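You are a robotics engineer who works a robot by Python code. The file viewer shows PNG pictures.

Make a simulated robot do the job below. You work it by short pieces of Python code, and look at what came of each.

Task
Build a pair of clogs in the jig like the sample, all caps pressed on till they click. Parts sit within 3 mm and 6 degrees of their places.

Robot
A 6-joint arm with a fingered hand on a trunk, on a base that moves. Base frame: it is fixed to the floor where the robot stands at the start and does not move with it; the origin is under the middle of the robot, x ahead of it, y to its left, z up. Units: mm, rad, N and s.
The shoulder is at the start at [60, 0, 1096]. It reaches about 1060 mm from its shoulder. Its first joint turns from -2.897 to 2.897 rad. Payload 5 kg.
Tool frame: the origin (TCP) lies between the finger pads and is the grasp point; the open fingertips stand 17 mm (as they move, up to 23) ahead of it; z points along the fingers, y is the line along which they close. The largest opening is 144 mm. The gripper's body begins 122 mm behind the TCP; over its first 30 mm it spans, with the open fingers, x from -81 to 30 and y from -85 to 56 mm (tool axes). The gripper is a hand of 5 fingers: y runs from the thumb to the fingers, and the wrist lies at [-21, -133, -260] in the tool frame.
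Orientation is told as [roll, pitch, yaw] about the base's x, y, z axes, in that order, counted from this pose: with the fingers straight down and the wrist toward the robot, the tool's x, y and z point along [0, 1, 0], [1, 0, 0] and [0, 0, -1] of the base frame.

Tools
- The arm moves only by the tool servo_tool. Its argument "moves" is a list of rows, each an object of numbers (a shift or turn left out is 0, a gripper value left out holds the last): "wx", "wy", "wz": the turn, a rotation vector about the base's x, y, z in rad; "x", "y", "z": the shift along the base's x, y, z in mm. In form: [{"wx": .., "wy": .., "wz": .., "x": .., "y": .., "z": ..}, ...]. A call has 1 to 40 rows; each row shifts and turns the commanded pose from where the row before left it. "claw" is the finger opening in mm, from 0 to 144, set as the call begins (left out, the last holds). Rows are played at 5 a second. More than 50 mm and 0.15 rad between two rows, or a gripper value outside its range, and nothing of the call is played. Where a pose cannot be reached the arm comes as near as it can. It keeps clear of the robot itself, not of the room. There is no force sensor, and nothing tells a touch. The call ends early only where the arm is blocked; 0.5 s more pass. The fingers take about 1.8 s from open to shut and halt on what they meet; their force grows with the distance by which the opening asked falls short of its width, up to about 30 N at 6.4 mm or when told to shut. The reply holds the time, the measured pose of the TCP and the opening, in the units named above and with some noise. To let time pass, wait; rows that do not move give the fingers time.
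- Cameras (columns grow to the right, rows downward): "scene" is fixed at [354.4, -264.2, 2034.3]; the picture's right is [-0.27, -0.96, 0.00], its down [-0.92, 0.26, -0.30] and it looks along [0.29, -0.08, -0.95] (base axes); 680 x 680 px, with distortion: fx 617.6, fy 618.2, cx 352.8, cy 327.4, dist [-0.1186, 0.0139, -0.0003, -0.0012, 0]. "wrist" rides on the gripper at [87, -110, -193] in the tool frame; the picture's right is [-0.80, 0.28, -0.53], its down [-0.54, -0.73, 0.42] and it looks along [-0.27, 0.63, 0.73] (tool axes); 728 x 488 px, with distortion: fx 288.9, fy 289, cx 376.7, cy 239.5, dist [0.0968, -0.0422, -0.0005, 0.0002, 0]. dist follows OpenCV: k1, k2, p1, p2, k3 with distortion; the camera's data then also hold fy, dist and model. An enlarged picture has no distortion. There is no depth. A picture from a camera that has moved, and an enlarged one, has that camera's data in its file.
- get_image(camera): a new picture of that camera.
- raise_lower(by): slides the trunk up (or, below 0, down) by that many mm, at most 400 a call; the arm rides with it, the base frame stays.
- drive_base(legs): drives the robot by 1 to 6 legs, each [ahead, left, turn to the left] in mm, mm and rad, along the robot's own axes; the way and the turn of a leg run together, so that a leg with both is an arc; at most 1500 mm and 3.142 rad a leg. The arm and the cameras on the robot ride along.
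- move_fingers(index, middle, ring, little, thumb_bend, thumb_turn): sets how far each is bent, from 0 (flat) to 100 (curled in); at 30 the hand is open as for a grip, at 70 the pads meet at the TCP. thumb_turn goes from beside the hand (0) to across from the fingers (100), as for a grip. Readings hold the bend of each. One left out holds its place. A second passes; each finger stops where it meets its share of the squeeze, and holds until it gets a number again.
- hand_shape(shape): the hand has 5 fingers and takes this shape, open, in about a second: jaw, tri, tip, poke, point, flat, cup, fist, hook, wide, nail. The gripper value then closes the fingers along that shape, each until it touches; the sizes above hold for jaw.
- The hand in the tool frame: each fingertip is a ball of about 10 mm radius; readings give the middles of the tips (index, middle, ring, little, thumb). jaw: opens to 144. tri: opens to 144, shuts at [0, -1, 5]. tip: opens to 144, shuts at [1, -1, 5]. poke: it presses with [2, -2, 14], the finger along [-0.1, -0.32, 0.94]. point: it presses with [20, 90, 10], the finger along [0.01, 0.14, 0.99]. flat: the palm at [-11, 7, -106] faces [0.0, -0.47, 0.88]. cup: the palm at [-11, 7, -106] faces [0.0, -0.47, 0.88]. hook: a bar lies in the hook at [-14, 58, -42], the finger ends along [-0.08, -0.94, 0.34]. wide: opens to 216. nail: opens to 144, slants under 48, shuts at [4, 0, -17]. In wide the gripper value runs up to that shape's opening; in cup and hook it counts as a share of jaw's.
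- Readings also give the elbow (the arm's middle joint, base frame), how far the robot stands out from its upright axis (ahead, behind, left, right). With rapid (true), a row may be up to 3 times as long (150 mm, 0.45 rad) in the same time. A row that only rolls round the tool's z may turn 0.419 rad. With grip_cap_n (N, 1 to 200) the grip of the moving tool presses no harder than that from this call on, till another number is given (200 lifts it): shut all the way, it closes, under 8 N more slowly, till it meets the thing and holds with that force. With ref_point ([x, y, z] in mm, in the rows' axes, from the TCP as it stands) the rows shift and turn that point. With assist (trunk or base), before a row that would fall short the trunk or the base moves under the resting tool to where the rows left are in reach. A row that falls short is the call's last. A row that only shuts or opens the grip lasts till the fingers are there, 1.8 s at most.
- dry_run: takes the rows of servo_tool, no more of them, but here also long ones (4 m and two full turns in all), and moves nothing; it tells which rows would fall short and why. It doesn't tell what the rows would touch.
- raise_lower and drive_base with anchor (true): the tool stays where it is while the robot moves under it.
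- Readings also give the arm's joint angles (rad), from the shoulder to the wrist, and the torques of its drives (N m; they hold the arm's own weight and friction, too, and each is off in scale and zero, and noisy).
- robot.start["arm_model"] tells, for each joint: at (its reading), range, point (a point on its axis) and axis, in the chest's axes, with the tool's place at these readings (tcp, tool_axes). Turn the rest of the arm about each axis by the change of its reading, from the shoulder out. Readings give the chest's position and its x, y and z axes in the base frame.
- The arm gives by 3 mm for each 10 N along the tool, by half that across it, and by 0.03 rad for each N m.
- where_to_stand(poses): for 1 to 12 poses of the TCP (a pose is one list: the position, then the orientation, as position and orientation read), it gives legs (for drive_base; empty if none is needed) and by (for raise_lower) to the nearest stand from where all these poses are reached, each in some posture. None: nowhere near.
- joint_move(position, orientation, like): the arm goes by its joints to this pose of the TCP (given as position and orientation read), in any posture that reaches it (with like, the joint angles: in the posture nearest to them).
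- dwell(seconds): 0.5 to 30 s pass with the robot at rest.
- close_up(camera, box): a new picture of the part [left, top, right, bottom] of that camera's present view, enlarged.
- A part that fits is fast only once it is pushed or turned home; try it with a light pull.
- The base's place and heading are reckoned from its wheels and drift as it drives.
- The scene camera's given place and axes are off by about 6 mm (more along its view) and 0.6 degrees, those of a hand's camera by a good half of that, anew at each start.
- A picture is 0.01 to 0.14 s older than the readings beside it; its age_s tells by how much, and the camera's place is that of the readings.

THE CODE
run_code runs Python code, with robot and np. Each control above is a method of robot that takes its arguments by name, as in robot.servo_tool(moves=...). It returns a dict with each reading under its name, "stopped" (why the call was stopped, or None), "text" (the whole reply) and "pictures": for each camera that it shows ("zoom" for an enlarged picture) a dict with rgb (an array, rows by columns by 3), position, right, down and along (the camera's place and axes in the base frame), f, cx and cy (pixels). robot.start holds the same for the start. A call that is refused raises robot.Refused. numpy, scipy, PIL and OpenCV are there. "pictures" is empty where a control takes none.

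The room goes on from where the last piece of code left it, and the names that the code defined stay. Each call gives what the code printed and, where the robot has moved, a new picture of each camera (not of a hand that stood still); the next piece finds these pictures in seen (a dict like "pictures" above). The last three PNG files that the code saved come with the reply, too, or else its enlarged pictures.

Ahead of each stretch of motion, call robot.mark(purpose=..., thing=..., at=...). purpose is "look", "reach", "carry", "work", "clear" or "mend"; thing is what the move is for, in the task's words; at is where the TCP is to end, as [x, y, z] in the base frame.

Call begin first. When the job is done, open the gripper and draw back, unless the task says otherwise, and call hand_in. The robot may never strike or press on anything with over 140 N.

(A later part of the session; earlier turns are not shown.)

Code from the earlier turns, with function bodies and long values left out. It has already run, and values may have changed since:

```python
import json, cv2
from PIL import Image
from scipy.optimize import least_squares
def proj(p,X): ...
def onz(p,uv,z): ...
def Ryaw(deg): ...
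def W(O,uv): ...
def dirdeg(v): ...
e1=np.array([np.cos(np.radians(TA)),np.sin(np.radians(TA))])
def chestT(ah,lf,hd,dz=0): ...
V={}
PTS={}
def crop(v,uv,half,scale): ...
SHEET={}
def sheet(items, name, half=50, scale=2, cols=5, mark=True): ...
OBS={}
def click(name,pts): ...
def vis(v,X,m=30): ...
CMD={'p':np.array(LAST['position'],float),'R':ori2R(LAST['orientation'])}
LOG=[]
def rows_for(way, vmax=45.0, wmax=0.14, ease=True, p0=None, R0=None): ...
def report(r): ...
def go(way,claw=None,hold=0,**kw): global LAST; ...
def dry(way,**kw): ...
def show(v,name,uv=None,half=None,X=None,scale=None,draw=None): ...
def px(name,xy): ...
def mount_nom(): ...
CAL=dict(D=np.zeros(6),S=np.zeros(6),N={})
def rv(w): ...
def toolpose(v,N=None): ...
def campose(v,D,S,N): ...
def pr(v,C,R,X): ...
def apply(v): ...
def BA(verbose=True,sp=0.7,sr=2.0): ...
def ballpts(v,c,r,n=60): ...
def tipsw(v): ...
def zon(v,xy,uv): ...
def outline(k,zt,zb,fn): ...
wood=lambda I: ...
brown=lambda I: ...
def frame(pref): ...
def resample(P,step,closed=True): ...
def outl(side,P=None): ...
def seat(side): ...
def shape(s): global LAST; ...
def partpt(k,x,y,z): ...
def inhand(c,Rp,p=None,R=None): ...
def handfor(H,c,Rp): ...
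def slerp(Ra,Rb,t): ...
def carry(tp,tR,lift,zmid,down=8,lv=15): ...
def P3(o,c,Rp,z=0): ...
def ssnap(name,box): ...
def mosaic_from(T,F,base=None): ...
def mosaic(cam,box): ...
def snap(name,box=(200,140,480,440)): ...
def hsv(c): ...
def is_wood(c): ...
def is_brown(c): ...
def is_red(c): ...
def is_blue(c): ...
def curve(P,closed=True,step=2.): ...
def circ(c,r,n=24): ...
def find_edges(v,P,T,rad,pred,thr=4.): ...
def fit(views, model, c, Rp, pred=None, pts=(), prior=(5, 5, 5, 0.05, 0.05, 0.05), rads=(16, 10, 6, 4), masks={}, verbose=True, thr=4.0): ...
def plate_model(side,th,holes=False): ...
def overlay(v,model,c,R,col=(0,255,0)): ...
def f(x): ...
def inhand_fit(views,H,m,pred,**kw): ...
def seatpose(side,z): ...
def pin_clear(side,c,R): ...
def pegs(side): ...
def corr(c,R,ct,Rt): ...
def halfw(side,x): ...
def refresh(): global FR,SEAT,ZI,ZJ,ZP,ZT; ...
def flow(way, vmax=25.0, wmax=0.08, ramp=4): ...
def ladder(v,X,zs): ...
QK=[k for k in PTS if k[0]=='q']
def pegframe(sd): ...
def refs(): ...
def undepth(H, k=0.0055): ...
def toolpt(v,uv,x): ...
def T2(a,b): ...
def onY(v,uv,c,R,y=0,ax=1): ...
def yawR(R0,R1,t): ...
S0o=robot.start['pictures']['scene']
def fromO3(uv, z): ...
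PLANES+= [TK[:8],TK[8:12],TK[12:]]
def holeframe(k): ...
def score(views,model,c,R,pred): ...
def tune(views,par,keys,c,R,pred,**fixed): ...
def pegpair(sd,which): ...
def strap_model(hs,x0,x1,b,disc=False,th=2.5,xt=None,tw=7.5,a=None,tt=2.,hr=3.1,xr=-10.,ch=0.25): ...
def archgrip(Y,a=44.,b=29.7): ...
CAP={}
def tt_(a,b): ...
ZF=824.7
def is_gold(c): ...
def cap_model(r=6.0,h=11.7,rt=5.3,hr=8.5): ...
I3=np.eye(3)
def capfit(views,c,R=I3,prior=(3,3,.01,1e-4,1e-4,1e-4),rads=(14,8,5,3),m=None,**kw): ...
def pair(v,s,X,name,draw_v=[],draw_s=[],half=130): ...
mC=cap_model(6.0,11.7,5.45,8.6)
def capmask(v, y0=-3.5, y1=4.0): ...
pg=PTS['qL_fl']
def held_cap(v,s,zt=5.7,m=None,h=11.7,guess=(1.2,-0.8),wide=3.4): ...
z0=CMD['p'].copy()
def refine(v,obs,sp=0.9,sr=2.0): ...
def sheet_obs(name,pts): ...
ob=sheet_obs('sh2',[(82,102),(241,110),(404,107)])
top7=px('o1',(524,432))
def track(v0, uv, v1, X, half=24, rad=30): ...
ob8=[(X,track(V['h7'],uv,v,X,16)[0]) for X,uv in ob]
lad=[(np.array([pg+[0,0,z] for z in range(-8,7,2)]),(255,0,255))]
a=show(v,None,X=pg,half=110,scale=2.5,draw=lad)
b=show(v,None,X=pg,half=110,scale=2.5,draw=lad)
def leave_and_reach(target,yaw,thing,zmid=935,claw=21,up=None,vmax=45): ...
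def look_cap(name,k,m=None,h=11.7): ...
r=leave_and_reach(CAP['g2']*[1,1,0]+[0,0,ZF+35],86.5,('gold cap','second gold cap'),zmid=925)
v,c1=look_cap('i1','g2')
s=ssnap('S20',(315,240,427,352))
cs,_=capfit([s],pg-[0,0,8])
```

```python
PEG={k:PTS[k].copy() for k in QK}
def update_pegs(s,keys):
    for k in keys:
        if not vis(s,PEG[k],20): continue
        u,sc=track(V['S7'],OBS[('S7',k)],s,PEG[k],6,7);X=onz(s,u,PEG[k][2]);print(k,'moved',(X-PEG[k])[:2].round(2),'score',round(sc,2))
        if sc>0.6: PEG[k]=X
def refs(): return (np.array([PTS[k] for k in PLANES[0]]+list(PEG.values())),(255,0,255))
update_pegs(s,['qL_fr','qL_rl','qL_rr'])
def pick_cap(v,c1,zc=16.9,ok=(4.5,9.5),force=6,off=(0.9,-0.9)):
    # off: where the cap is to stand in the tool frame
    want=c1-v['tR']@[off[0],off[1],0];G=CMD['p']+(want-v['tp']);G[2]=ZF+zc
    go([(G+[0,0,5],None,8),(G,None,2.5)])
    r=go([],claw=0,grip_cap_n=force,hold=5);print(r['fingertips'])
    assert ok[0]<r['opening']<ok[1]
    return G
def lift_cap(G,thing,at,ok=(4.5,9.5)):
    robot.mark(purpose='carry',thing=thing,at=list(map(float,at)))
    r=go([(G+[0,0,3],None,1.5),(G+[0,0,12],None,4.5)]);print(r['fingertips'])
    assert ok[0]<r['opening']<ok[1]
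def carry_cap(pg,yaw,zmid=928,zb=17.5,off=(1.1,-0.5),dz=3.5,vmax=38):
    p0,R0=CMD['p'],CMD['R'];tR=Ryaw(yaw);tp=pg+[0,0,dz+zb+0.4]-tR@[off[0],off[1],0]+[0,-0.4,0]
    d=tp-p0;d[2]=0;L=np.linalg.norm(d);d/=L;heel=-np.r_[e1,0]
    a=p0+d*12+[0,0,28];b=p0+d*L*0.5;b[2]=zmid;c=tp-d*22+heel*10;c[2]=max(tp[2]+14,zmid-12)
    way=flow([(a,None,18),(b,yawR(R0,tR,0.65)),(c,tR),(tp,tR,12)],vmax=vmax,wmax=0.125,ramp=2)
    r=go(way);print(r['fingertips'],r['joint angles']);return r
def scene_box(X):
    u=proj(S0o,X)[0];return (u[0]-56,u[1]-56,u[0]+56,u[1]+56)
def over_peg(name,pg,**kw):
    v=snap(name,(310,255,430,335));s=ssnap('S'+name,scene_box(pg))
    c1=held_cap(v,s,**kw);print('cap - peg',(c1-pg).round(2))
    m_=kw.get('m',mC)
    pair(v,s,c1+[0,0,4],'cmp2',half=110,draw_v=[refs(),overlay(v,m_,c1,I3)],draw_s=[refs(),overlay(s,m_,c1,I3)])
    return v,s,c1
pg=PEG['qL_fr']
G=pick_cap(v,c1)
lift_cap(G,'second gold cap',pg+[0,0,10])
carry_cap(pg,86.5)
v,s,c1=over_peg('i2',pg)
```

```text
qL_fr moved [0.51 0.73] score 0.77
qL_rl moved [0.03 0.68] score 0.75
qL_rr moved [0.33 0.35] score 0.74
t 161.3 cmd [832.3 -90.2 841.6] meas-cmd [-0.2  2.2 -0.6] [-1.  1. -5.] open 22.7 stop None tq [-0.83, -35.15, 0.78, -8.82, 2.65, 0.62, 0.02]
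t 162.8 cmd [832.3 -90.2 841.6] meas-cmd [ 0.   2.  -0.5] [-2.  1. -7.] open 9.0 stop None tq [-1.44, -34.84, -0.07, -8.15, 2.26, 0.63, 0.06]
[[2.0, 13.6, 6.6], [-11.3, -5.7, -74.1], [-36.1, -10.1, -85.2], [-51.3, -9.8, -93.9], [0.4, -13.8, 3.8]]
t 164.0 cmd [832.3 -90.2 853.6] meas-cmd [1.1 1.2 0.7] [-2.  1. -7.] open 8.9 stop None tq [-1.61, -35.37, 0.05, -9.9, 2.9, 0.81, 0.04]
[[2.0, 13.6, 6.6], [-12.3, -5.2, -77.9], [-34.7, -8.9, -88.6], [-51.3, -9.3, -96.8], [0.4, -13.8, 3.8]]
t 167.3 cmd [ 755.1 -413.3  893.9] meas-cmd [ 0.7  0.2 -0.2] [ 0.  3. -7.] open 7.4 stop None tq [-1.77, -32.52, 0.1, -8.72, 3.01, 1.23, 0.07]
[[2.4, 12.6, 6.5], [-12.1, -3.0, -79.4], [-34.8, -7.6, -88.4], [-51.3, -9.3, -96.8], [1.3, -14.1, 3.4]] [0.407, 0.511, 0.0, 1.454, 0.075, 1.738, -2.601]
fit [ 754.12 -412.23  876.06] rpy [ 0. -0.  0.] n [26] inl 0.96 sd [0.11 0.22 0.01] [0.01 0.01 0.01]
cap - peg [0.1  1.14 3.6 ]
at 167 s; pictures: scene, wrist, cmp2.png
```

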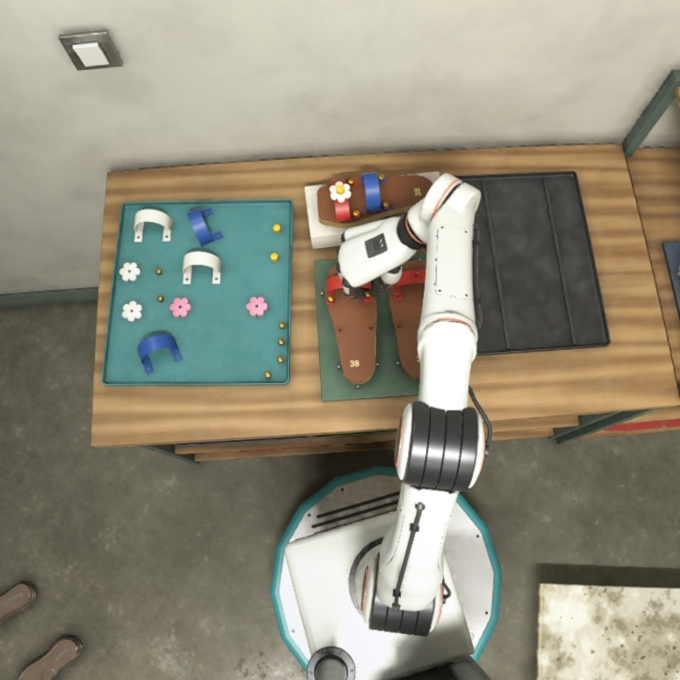

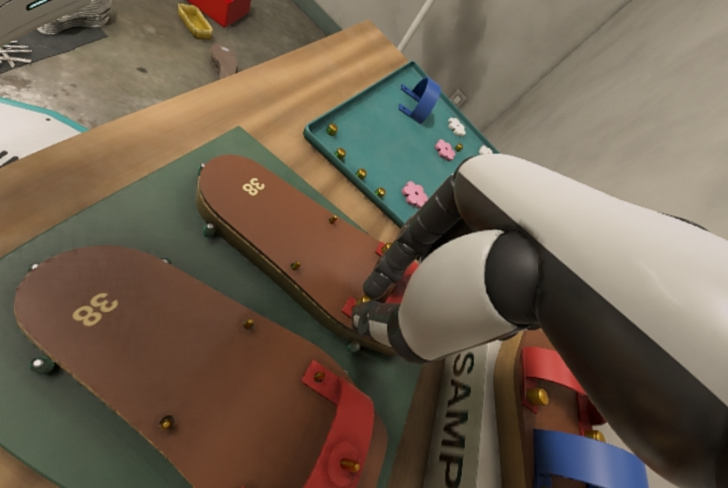

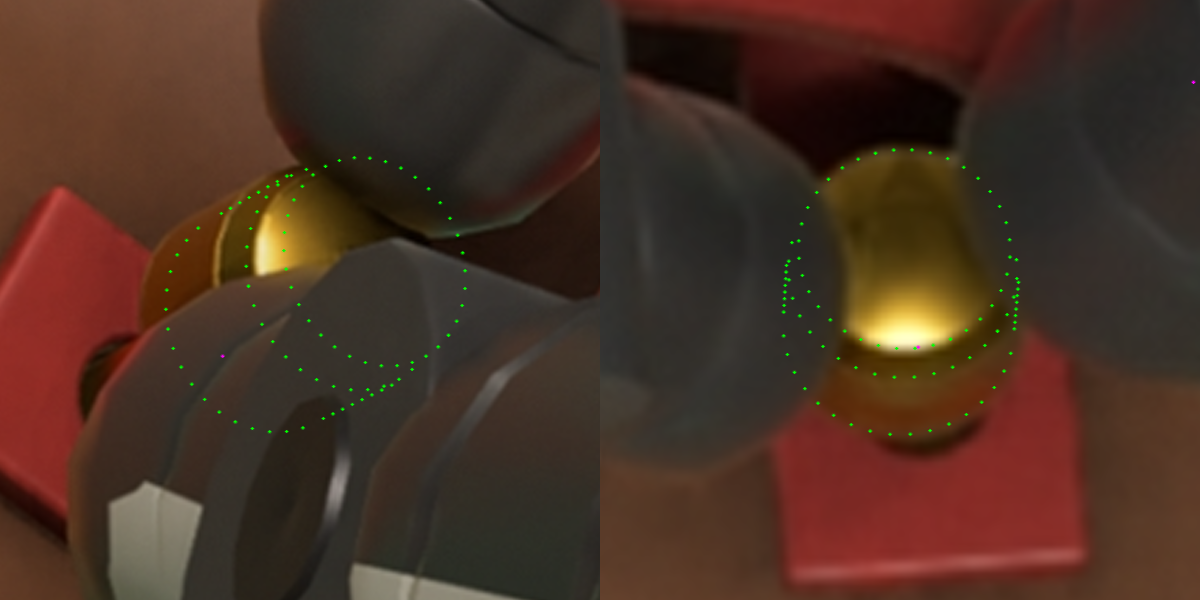

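```python
def set_cap(c1,pg,thing,name,down=5.5,press=15.,pull=4.5,back=8.5,mark=None):
    tp=CMD['p']-(c1-pg)
    r=go([(tp+[0,0,2.5],None),(tp+[0,0,-down],None,1.7)])
    assert not r['stopped'] and LOG[-1][3][2]<2.6,'the cap met something'
    robot.mark(purpose='work',thing=thing,at=(tp-[0,0,down+3]).tolist())
    r=go([(tp+[0,0,-press],None,1.6)],grip_cap_n=28,hold=1);print(r['fingertips'])
    va=snap(name+'a',(310,260,430,340))
    go([(tp+[0,0,-back],None,3.3)],grip_cap_n=6)
    r=go([(tp+[0,0,-pull],None,1.4)]);print(r['fingertips'])
    vb=snap(name+'b',(310,260,430,340))
    X=pg+[0,0,-7.5]-10*np.r_[e1,0] if mark is None else mark
    ua=proj(va,X)[0];ub,sc=track(va,ua,vb,X,45,25);print('tracked',sc)
    d=proj(va,pg)[0]-ua
    a=crop(va,ua+d,110,2.5);b=crop(vb,ub+d,110,2.5)
    for im in (a,b):
        for x in range(25,550,50): im[::6,x]=(0,255,255)
    Image.fromarray(np.hstack([a,b])).save('cmp.png')
    return tp
tp=set_cap(c1,pg,'second gold cap','i3')
```

```text
t 168.7 cmd [ 755.  -414.5  884.8] meas-cmd [ 0.4  1.2 -0.9] [-2.  3. -4.] open 7.2 stop None tq [-1.25, -31.87, -0.71, -8.52, 2.87, 1.33, 0.03]
t 170.6 cmd [ 755.  -414.5  875.3] meas-cmd [0.6 1.  5.1] [-1.  0. -6.] open 8.8 stop None tq [-2.41, -25.46, 0.13, -5.81, 1.65, 0.38, -0.18]
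[[2.5, 13.5, 4.8], [-12.3, -5.2, -73.5], [-35.5, -8.8, -84.3], [-52.0, -11.4, -92.8], [0.8, -14.2, 3.5]]
t 171.5 cmd [ 755.  -414.5  881.8] meas-cmd [1.5 1.  0.4] [-2.  2. -6.] open 6.7 stop None tq [-2.31, -30.46, -0.13, -7.99, 2.79, 1.0, 0.01]
t 172.6 cmd [ 755.  -414.5  885.8] meas-cmd [-0.   0.3  0.2] [-2.  2. -6.] open 8.6 stop None tq [-1.94, -30.22, -0.31, -8.06, 2.66, 1.11, 0.09]
[[2.0, 10.8, 5.0], [-11.2, -4.5, -81.9], [-35.5, -6.6, -92.6], [-51.8, -8.5, -98.8], [0.7, -11.1, 3.2]]
tracked 0.8914605975151062
at 173 s; pictures: scene, wrist, cmp.png
```

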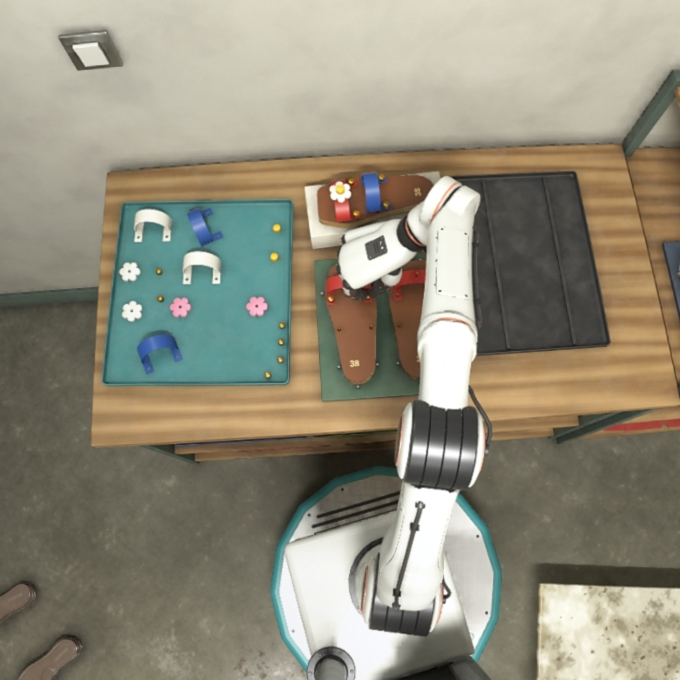

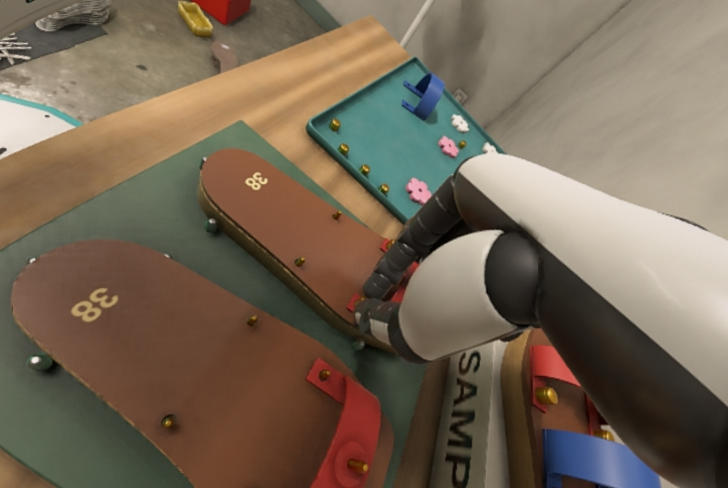

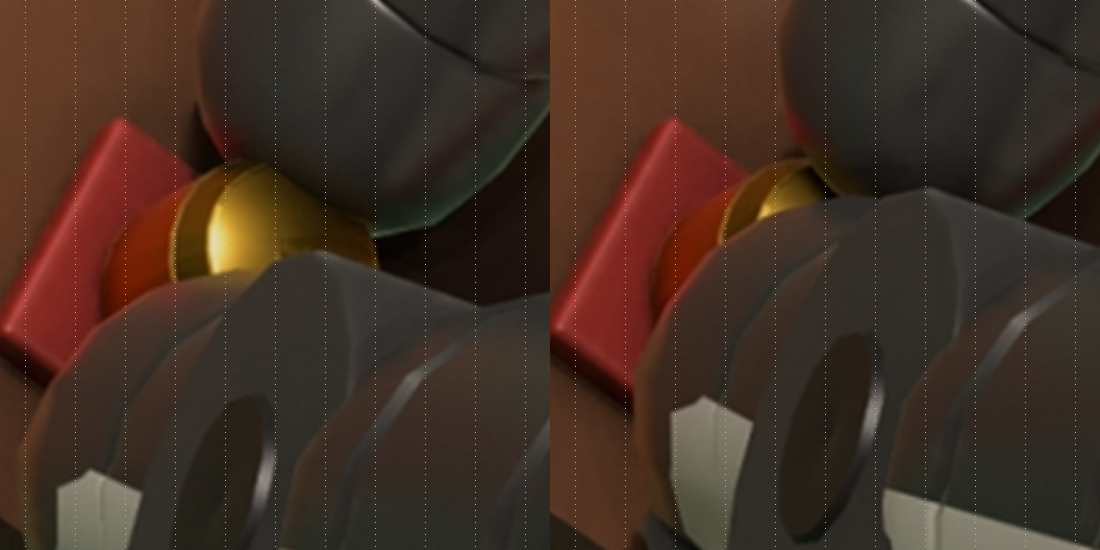

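```python
r=leave_and_reach(CAP['g5']*[1,1,0]+[0,0,ZF+35],75,('second gold cap','third gold cap'),zmid=925)
print(r['fingertips'])
v,c1=look_cap('j1','g5')
show(v,'o1',X=c1+[0,0,10],half=330,draw=[overlay(v,mC,c1,I3)]);
s=ssnap('S21',(315,240,465,352));update_pegs(s,['qL_rl','qL_rr','qR_rl','qR_rr','qR_fl','qR_fr'])
show(s,'o2',X=[740,-440,870],half=380,draw=[refs()]);
```

```text
t 174.1 cmd [ 755.  -414.5  885.8] meas-cmd [ 0.2  0.8 -2.1] [-2.  1. -6.] open 20.8 stop None tq [-1.64, -32.66, -0.34, -9.01, 2.87, 1.19, 0.04]
t 175.2 cmd [ 744.3 -393.8  920.7] meas-cmd [-0.9  0.7 -0.4] [-3. -2. -1.] open 20.7 stop None tq [-0.86, -30.18, 0.32, -9.0, 2.88, 1.29, -0.01]
t 177.2 cmd [ 661.1 -180.1  859.7] meas-cmd [0.1 0.5 0.7] [-0. -1. -3.] open 20.7 stop None tq [-1.07, -22.97, 0.07, -8.72, 2.78, 0.82, 0.05]
[[1.7, 20.3, 6.6], [-12.0, -6.2, -67.6], [-35.4, -9.4, -77.6], [-51.8, -10.8, -88.4], [0.4, -22.6, 3.9]]
fit [ 660.31 -181.19  824.7 ] rpy [-0. -0.  0.] n [56] inl 0.86 sd [0.07 0.08 0.01] [0.01 0.01 0.01]
cap off [-0.74 -1.04 -0.  ] in tool [ 0.25 -0.67 35.63] view-cmd [-0.41 -0.38  0.63]
qL_rl moved [-1.41 -1.33] score 0.34
qL_rr moved [0.07 0.05] score 0.77
qR_rl moved [-0.01  0.04] score 0.67
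qR_rr moved [-0.06 -0.13] score 0.61
qR_fl moved [-0.01  0.07] score 0.69
qR_fr moved [-0.11 -0.08] score 0.79
at 177 s; pictures: scene, wrist, o1.png, o2.png
```

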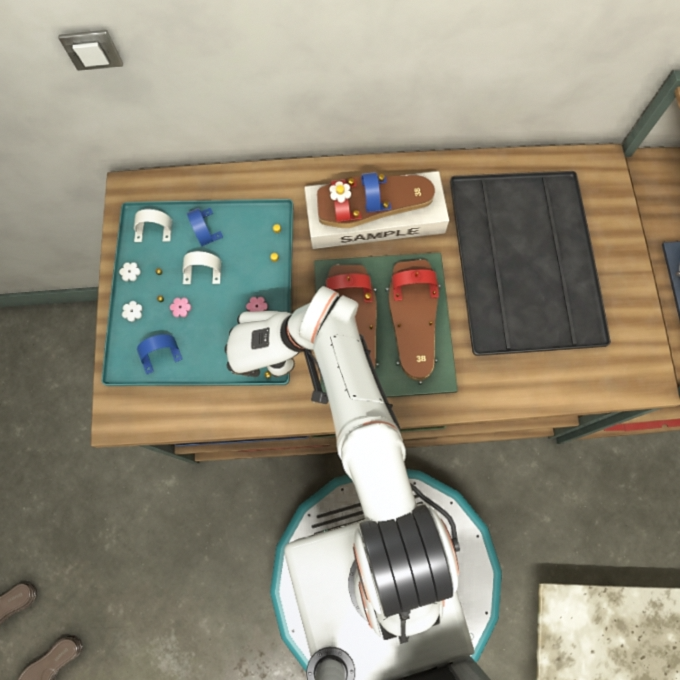

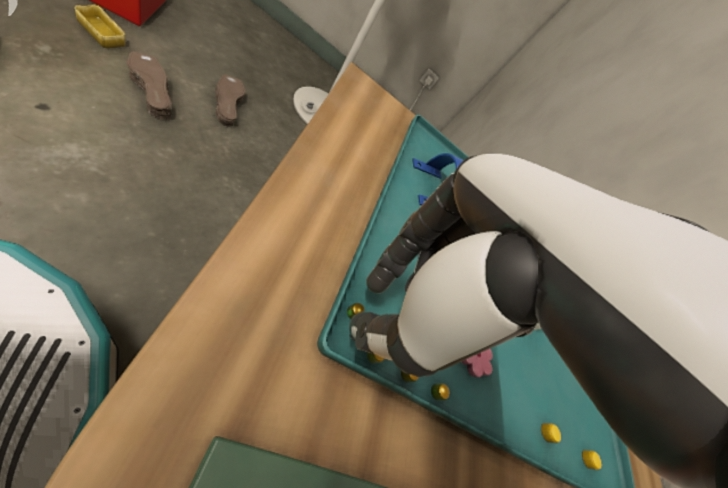

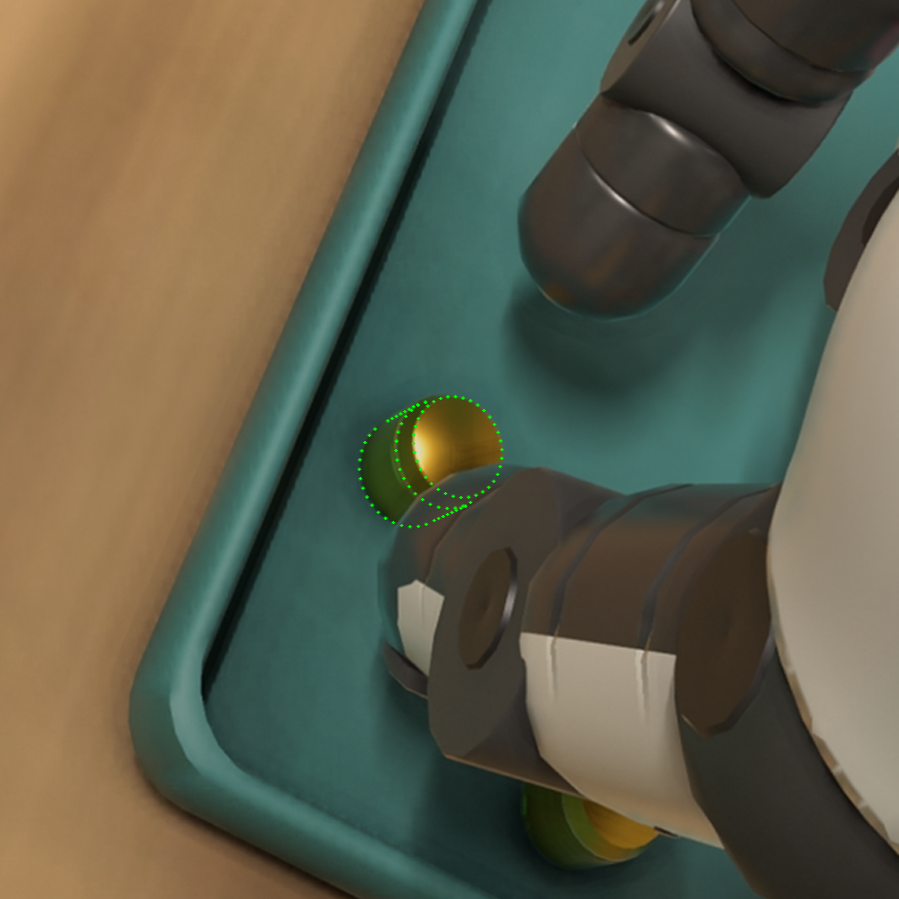

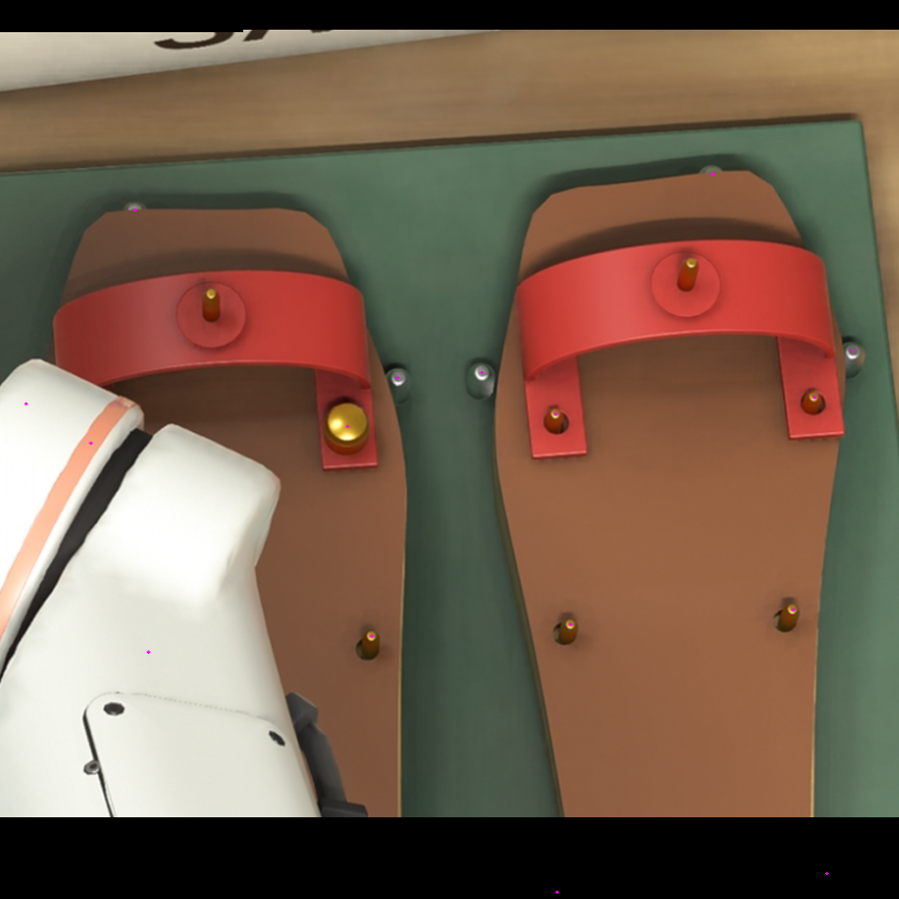

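```python
pg=PEG['qR_fl']
G=pick_cap(v,c1,zc=16.6)
lift_cap(G,'third gold cap',pg+[0,0,10])
carry_cap(pg,64,zmid=920)
v,s,c1=over_peg('j2',pg)
```

```text
t 178.5 cmd [ 661.8 -180.2  841.3] meas-cmd [-0.   0.2  0.5] [ 0. -2. -3.] open 20.7 stop None tq [-1.14, -23.06, 0.69, -8.24, 2.36, 0.64, -0.05]
t 180.0 cmd [ 661.8 -180.2  841.3] meas-cmd [0.2 0.1 0.6] [ 0. -2. -3.] open 6.9 stop None tq [-1.48, -22.34, 1.06, -8.01, 2.28, 0.73, 0.08]
[[2.1, 13.7, 6.2], [-11.4, -5.4, -76.0], [-35.0, -9.5, -86.2], [-51.5, -10.0, -95.1], [-0.3, -13.7, 4.9]]
t 181.1 cmd [ 661.8 -180.2  853.3] meas-cmd [-0.3 -0.5 -0.7] [-1. -3. -4.] open 7.0 stop None tq [-0.76, -21.8, 0.02, -8.85, 2.44, 0.95, 0.15]
[[2.1, 13.7, 6.2], [-12.2, -5.3, -79.0], [-35.5, -7.7, -88.6], [-52.4, -9.1, -96.3], [-0.3, -13.7, 4.9]]
t 184.1 cmd [ 743.1 -472.2  893.8] meas-cmd [ 0.6  1.9 -1.1] [ 4.  0. -4.] open 7.0 stop None tq [-1.32, -30.85, -0.53, -9.05, 3.14, 1.03, 0.12]
[[2.1, 13.7, 6.2], [-12.2, -5.3, -79.0], [-35.5, -7.7, -88.6], [-52.4, -9.1, -96.3], [-0.3, -13.7, 4.9]] [0.539, 0.419, 0.0, 1.592, 0.244, 1.506, -2.342]
fit [ 742.32 -470.56  875.99] rpy [0. 0. 0.] n [33] inl 1.0 sd [0.13 0.16 0.01] [0.01 0.01 0.01]
cap - peg [0.41 1.18 3.6 ]
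at 184 s; pictures: scene, wrist, cmp2.png
```

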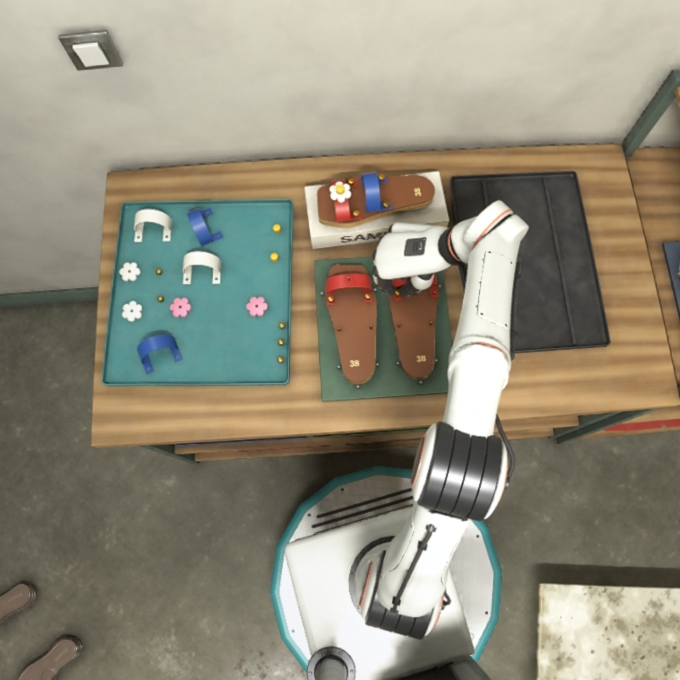

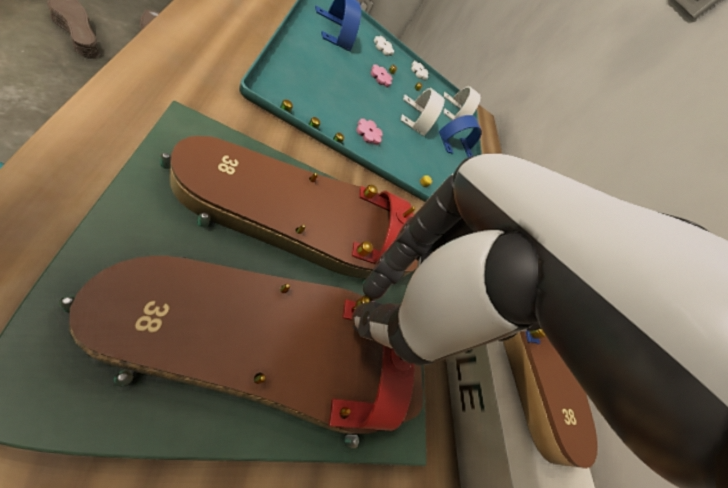

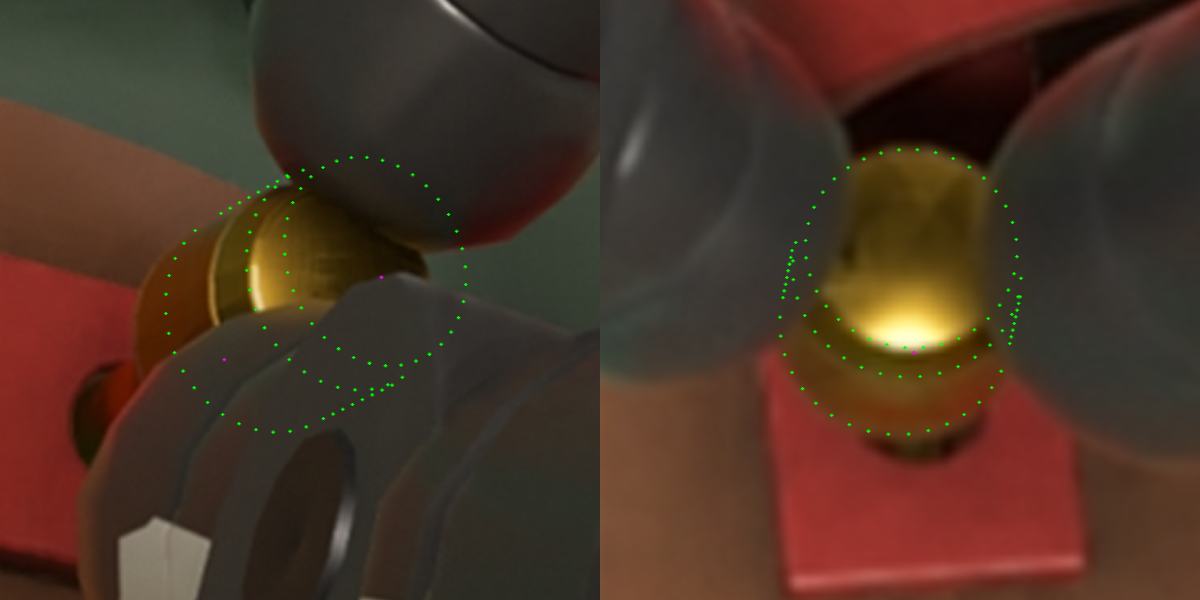

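```python
print(CMD['p'], c1, pg)
tp=set_cap(c1,pg,'third gold cap','j3')
print(tp)
```

```text
[ 743.12 -472.18  893.79] [ 742.32 -470.56  875.99] [ 741.91 -471.74  872.39]
t 185.6 cmd [ 742.7 -473.4  884.7] meas-cmd [-0.2 -0.7  0.5] [ 4. -2. -4.] open 7.4 stop None tq [-1.95, -31.0, 0.27, -9.18, 3.04, 0.88, 0.06]
t 187.5 cmd [ 742.7 -473.4  875.2] meas-cmd [0.3 2.2 4.7] [ 3. -4. -3.] open 8.1 stop None tq [-1.87, -24.27, 0.34, -6.42, 1.42, 0.23, -0.06]
[[0.3, 13.1, 5.2], [-11.9, -5.5, -72.5], [-35.2, -9.4, -85.3], [-52.0, -10.6, -93.5], [0.9, -14.1, 4.5]]
t 188.4 cmd [ 742.7 -473.4  881.7] meas-cmd [-0.3  1.8  0.2] [ 4. -3. -3.] open 6.6 stop None tq [-1.34, -29.0, 0.27, -9.01, 2.61, 0.92, 0.01]
t 189.5 cmd [ 742.7 -473.4  885.7] meas-cmd [0.3 0.8 0.4] [ 2. -2. -3.] open 4.6 stop None tq [-1.5, -29.68, 0.28, -8.17, 2.43, 1.06, 0.17]
[[1.8, 12.3, 5.9], [-11.7, -2.5, -82.2], [-36.4, -6.0, -92.7], [-53.3, -7.8, -100.0], [1.2, -12.4, 3.5]]
tracked 0.9580127000808716
[ 742.71 -473.36  890.19]
at 189 s; pictures: scene, wrist, cmp.png
```

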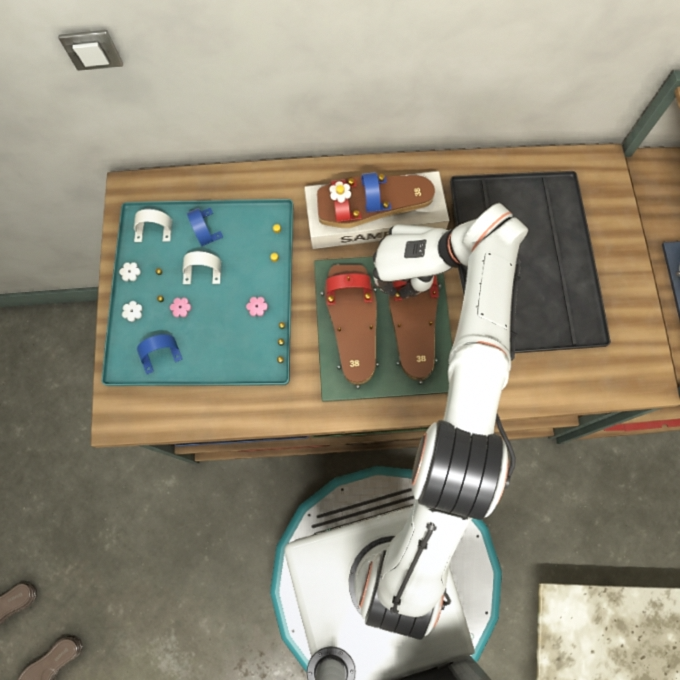

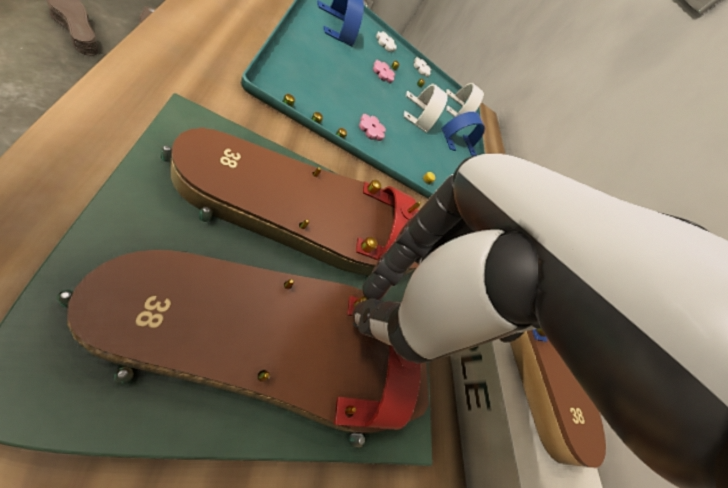

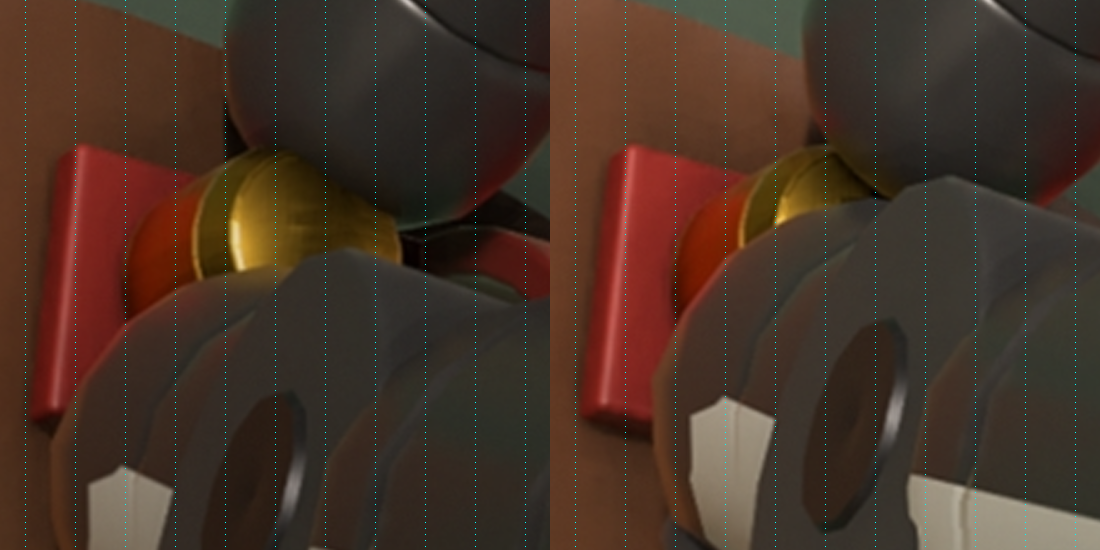

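```python
v=snap('chk1',(335,160,405,275))
out=[]
for k in ('qL_fl','qL_fr'):
    c0=PEG[k]-[0,0,8]
    u=proj(v,c0+[0,0,4])[0]
    out.append(crop(v,u,90,3))
    c1,_=capfit([v],c0,prior=(1.0,1.0,3,1e-4,1e-4,1e-4))
    print(k,c1-PEG[k])
Image.fromarray(np.hstack(out)).save('cmp.png')
s=ssnap('Schk1',(315,165,400,235))
Image.fromarray(s['rgb']).save('samp.png');print(s['rgb'].shape)
```

```text
fit [ 766.66 -340.38  863.74] rpy [-0. -0.  0.] n [63] inl 0.81 sd [0.57 0.72 0.77] [0.01 0.01 0.01]
qL_fl [-1.85  1.   -8.62]
fit [ 752.85 -412.82  863.54] rpy [ 0. -0.  0.] n [63] inl 0.86 sd [0.64 0.56 0.95] [0.01 0.01 0.01]
qL_fr [-1.17  0.54 -8.92]
(671, 670, 3)
at 189 s; pictures: cmp.png, samp.png
```

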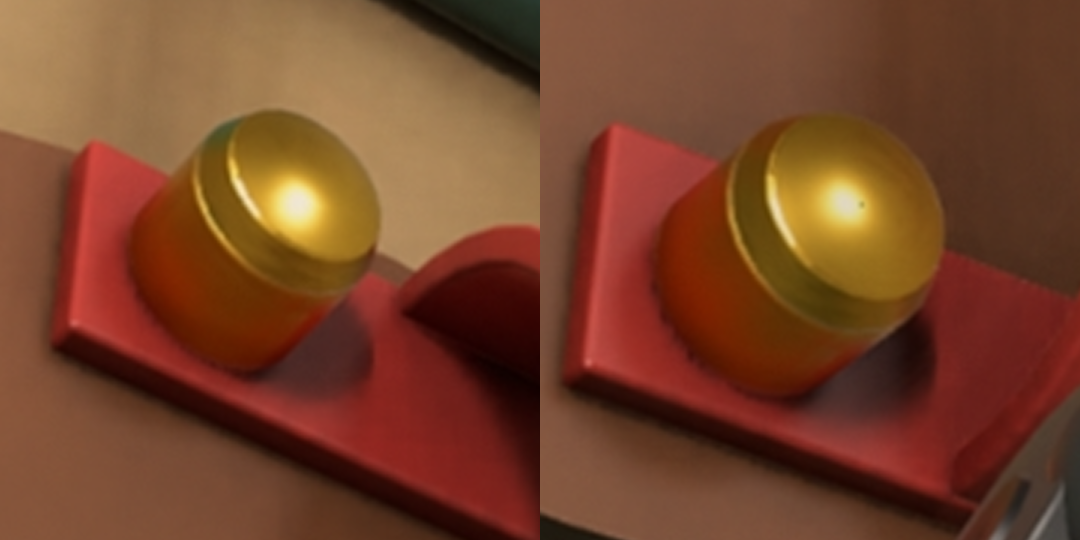

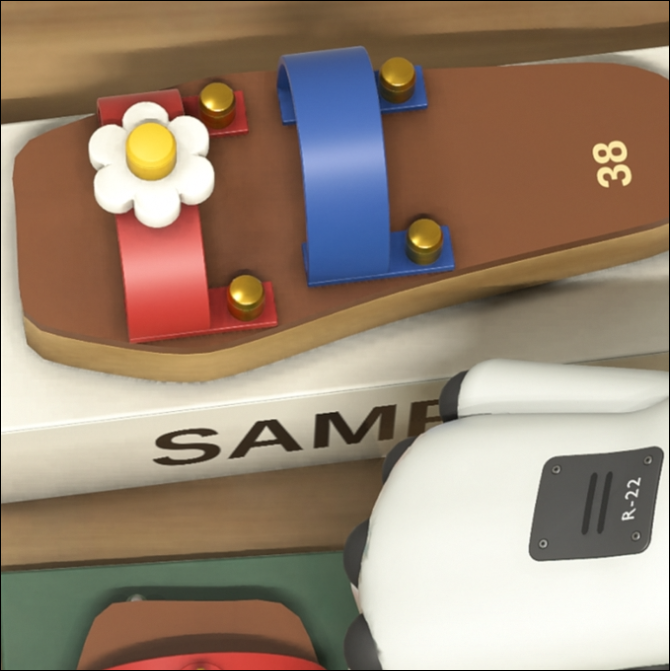

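```python
tg=CAP['g3']*[1,1,0]+[0,0,ZF+35]
print(dry([(CMD['p']+[0,0,50],None),(tg+[0,0,40],Ryaw(-5)),(tg-[0,0,18],None)]))
pgn=PEG['qR_fr']
print(dry([(CMD['p']+[0,0,50],None),(tg+[0,0,40],Ryaw(-5)),(tg-[0,0,18],None),(tg+[0,0,60],None),(pgn+[0,0,50],Ryaw(86.5)),(pgn+[0,0,2],None)],vmax=150,wmax=0.45))
```

```text
every row is in reach
fingertips at the last pose, as now bent (base frame): [[890.0, 2.0, 835.0], [874.0, -11.0, 923.0], [869.0, -35.0, 933.0], [865.0, -52.0, 941.0], [866.0, 3.0, 837.0]]
every row is in reach
fingertips at the last pose, as now bent (base frame): [[726.0, -532.0, 868.0], [739.0, -547.0, 956.0], [763.0, -552.0, 966.0], [779.0, -555.0, 974.0], [725.0, -556.0, 870.0]]
at 189 s; pictures: scene, wrist
```

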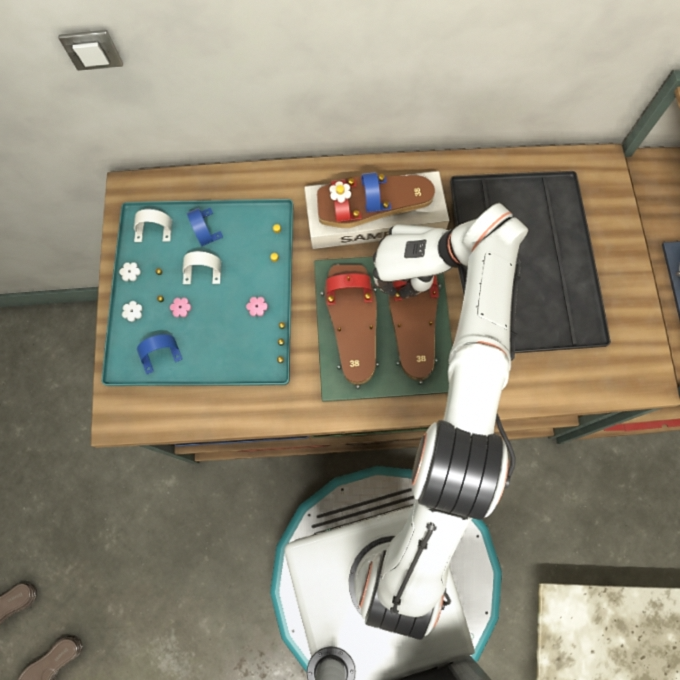

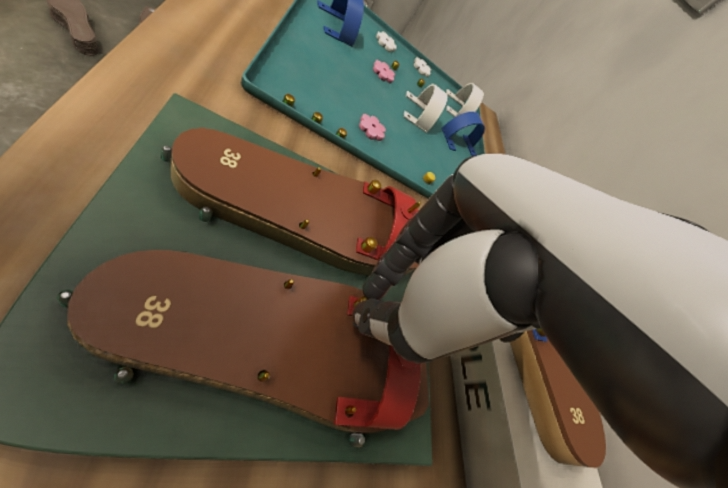

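```python
r=leave_and_reach(tg,-5,('third gold cap','fourth gold cap'),zmid=940)
v,c1=look_cap('k4','g3')
s=ssnap('Sk4',(315,240,465,400));update_pegs(s,['qR_fr','qR_rl','qR_rr','qL_rl','qL_rr'])
a=show(v,None,X=c1+[0,0,5],half=150,scale=2,draw=[overlay(v,mC,c1,I3)])
b=show(s,None,X=PEG['qR_fl']+[0,-30,0],half=150,scale=2,draw=[refs()])
Image.fromarray(np.hstack([a,b])).save('cmp.png')
```

```text
t 191.0 cmd [ 742.7 -473.4  885.7] meas-cmd [ 0.4  0.5 -1.3] [ 2. -2. -3.] open 20.6 stop None tq [-1.27, -30.83, 0.3, -8.49, 3.01, 1.11, 0.12]
t 192.1 cmd [ 739.7 -473.4  925.6] meas-cmd [-0.1  0.2 -1.7] [ 2. -3. -3.] open 20.6 stop None tq [-1.59, -29.32, 0.68, -9.58, 3.03, 1.07, 0.21]
t 195.7 cmd [878.1   0.2 859.7] meas-cmd [ 0.3  1.6 -1.7] [-4.  2. -1.] open 20.3 stop None tq [-0.36, -34.72, 0.01, -10.53, -1.52, -1.06, 0.19]
fit [879.85   0.5  824.7 ] rpy [-0. -0. -0.] n [50] inl 0.86 sd [0.09 0.08 0.01] [0.01 0.01 0.01]
cap off [1.72 0.34 0.  ] in tool [-1.24  1.03 34.73] view-cmd [ 0.9   1.73 -0.27]
qR_fr moved [-0.    0.04] score 0.82
qR_rl moved [ 0.03 -0.01] score 0.65
qR_rr moved [0.02 0.04] score 0.62
qL_rl moved [-0.09  0.07] score 0.84
qL_rr moved [-0. -0.] score 0.8
at 196 s; pictures: scene, wrist, cmp.png
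```

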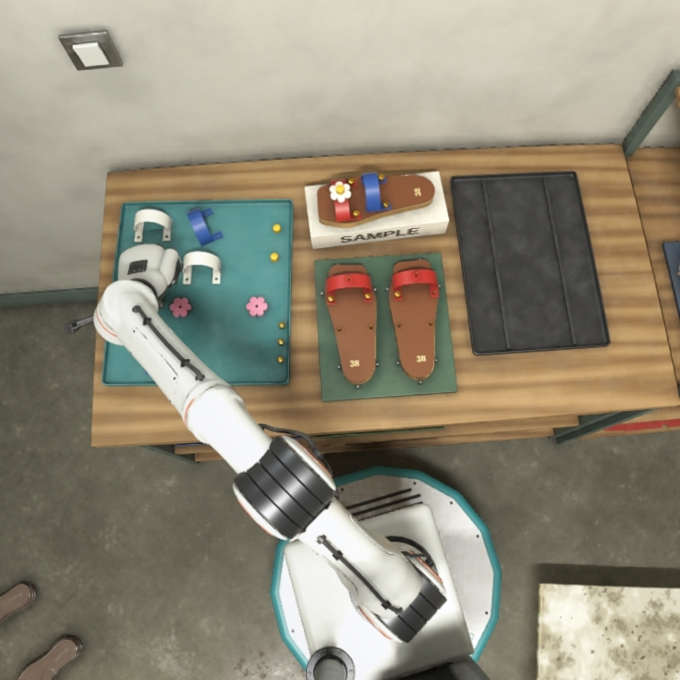

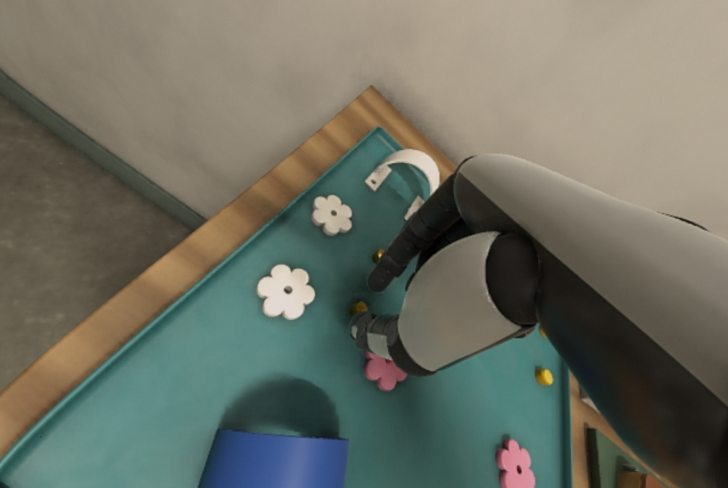

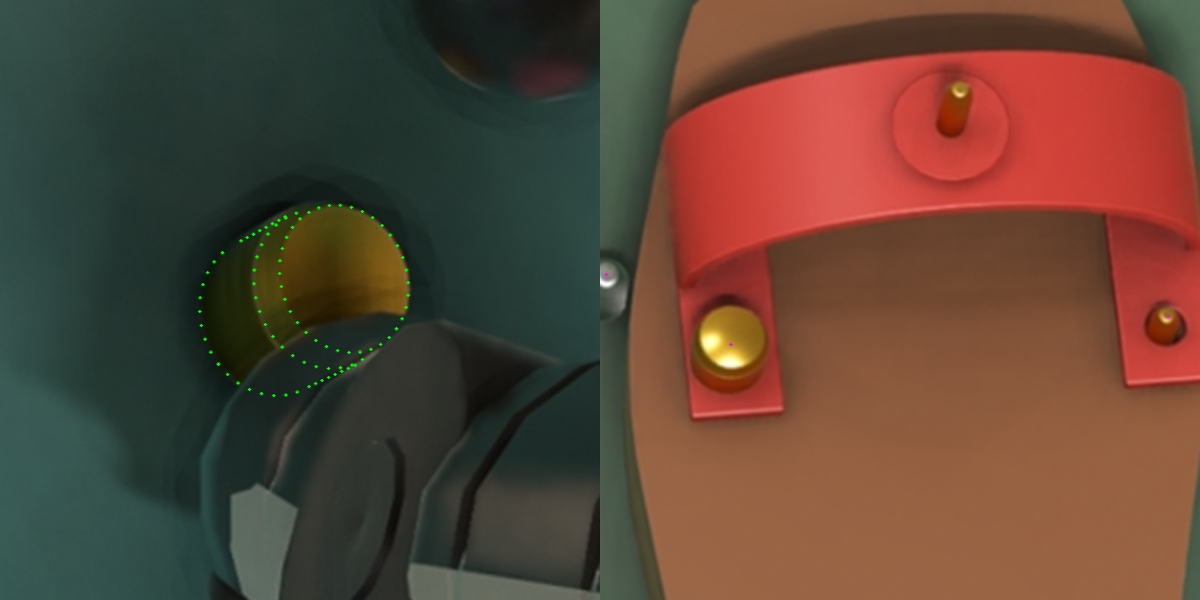

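```python
vf=snap('fl1',(235,180,375,330))
vb=snap('bl1',(180,400,370,488))
G=pick_cap(v,c1,zc=16.6)
pg=PEG['qR_fr']
lift_cap(G,'fourth gold cap',pg+[0,0,21])
r=carry_cap(pg,86.5,zmid=940)
v,s,c1=over_peg('j4',pg)
```

```text
t 196.8 cmd [879.8  -2.2 841.3] meas-cmd [0.4 0.5 0.7] [-1. -2. -3.] open 20.6 stop None tq [-2.34, -34.26, -0.02, -9.53, -1.1, -0.73, 0.02]
t 198.6 cmd [879.8  -2.2 841.3] meas-cmd [0.8 0.8 1. ] [-1. -2. -3.] open 4.8 stop None tq [-1.34, -32.21, 0.41, -8.93, -0.97, -0.68, -0.07]
[[2.8, 12.4, 5.6], [-11.5, -3.5, -78.0], [-36.1, -7.4, -88.8], [-52.1, -9.1, -96.4], [-0.6, -15.1, 4.4]]
t 200.0 cmd [879.8  -2.2 853.3] meas-cmd [ 0.3  0.4 -0.6] [-4.  3. -2.] open 4.8 stop None tq [-1.64, -37.19, 0.2, -10.88, -1.39, -1.11, 0.07]
[[2.8, 12.4, 5.6], [-11.5, -3.5, -78.0], [-36.1, -7.4, -88.8], [-52.1, -9.1, -96.4], [-0.6, -15.1, 4.4]]
t 205.7 cmd [ 728.2 -544.6  893.8] meas-cmd [-1.   0.5  1.2] [2. 1. 1.] open 0.0 stop None tq [-1.65, -34.52, 0.98, -8.44, 2.82, 1.3, 0.12]
[[2.6, 7.5, 5.8], [-12.3, -2.8, -83.0], [-35.2, -5.8, -91.3], [-52.1, -8.5, -100.3], [0.8, -10.0, 3.4]] [0.613, 0.63, 0.0, 1.269, -0.103, 1.967, -2.841]
Traceback (most recent call last):
  File "code75", line 16, in capfit
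    return fit(views,m or mC,c,R,is_gold,prior=prior,rads=rads,thr=2.5,**kw)
  File "code25", line 77, in fit
    s=least_squares(g,x,x_scale=[1,1,1,.01,.01,.01]);x=s.x
  File "code25", line 76, in g
    r_=f(x);return np.r_[np.sign(r_)*sc*np.sqrt(np.log1p((r_/sc)**2))*0.5,x/prior]
  File "code25", line 73, in f
    return np.concatenate(res)
           ~~~~~~~~~~~~~~^^^^^
ValueError: need at least one array to concatenate
at 206 s; pictures: scene, wrist, 886_zoom.png, 891_zoom.png, 892_zoom.png
```

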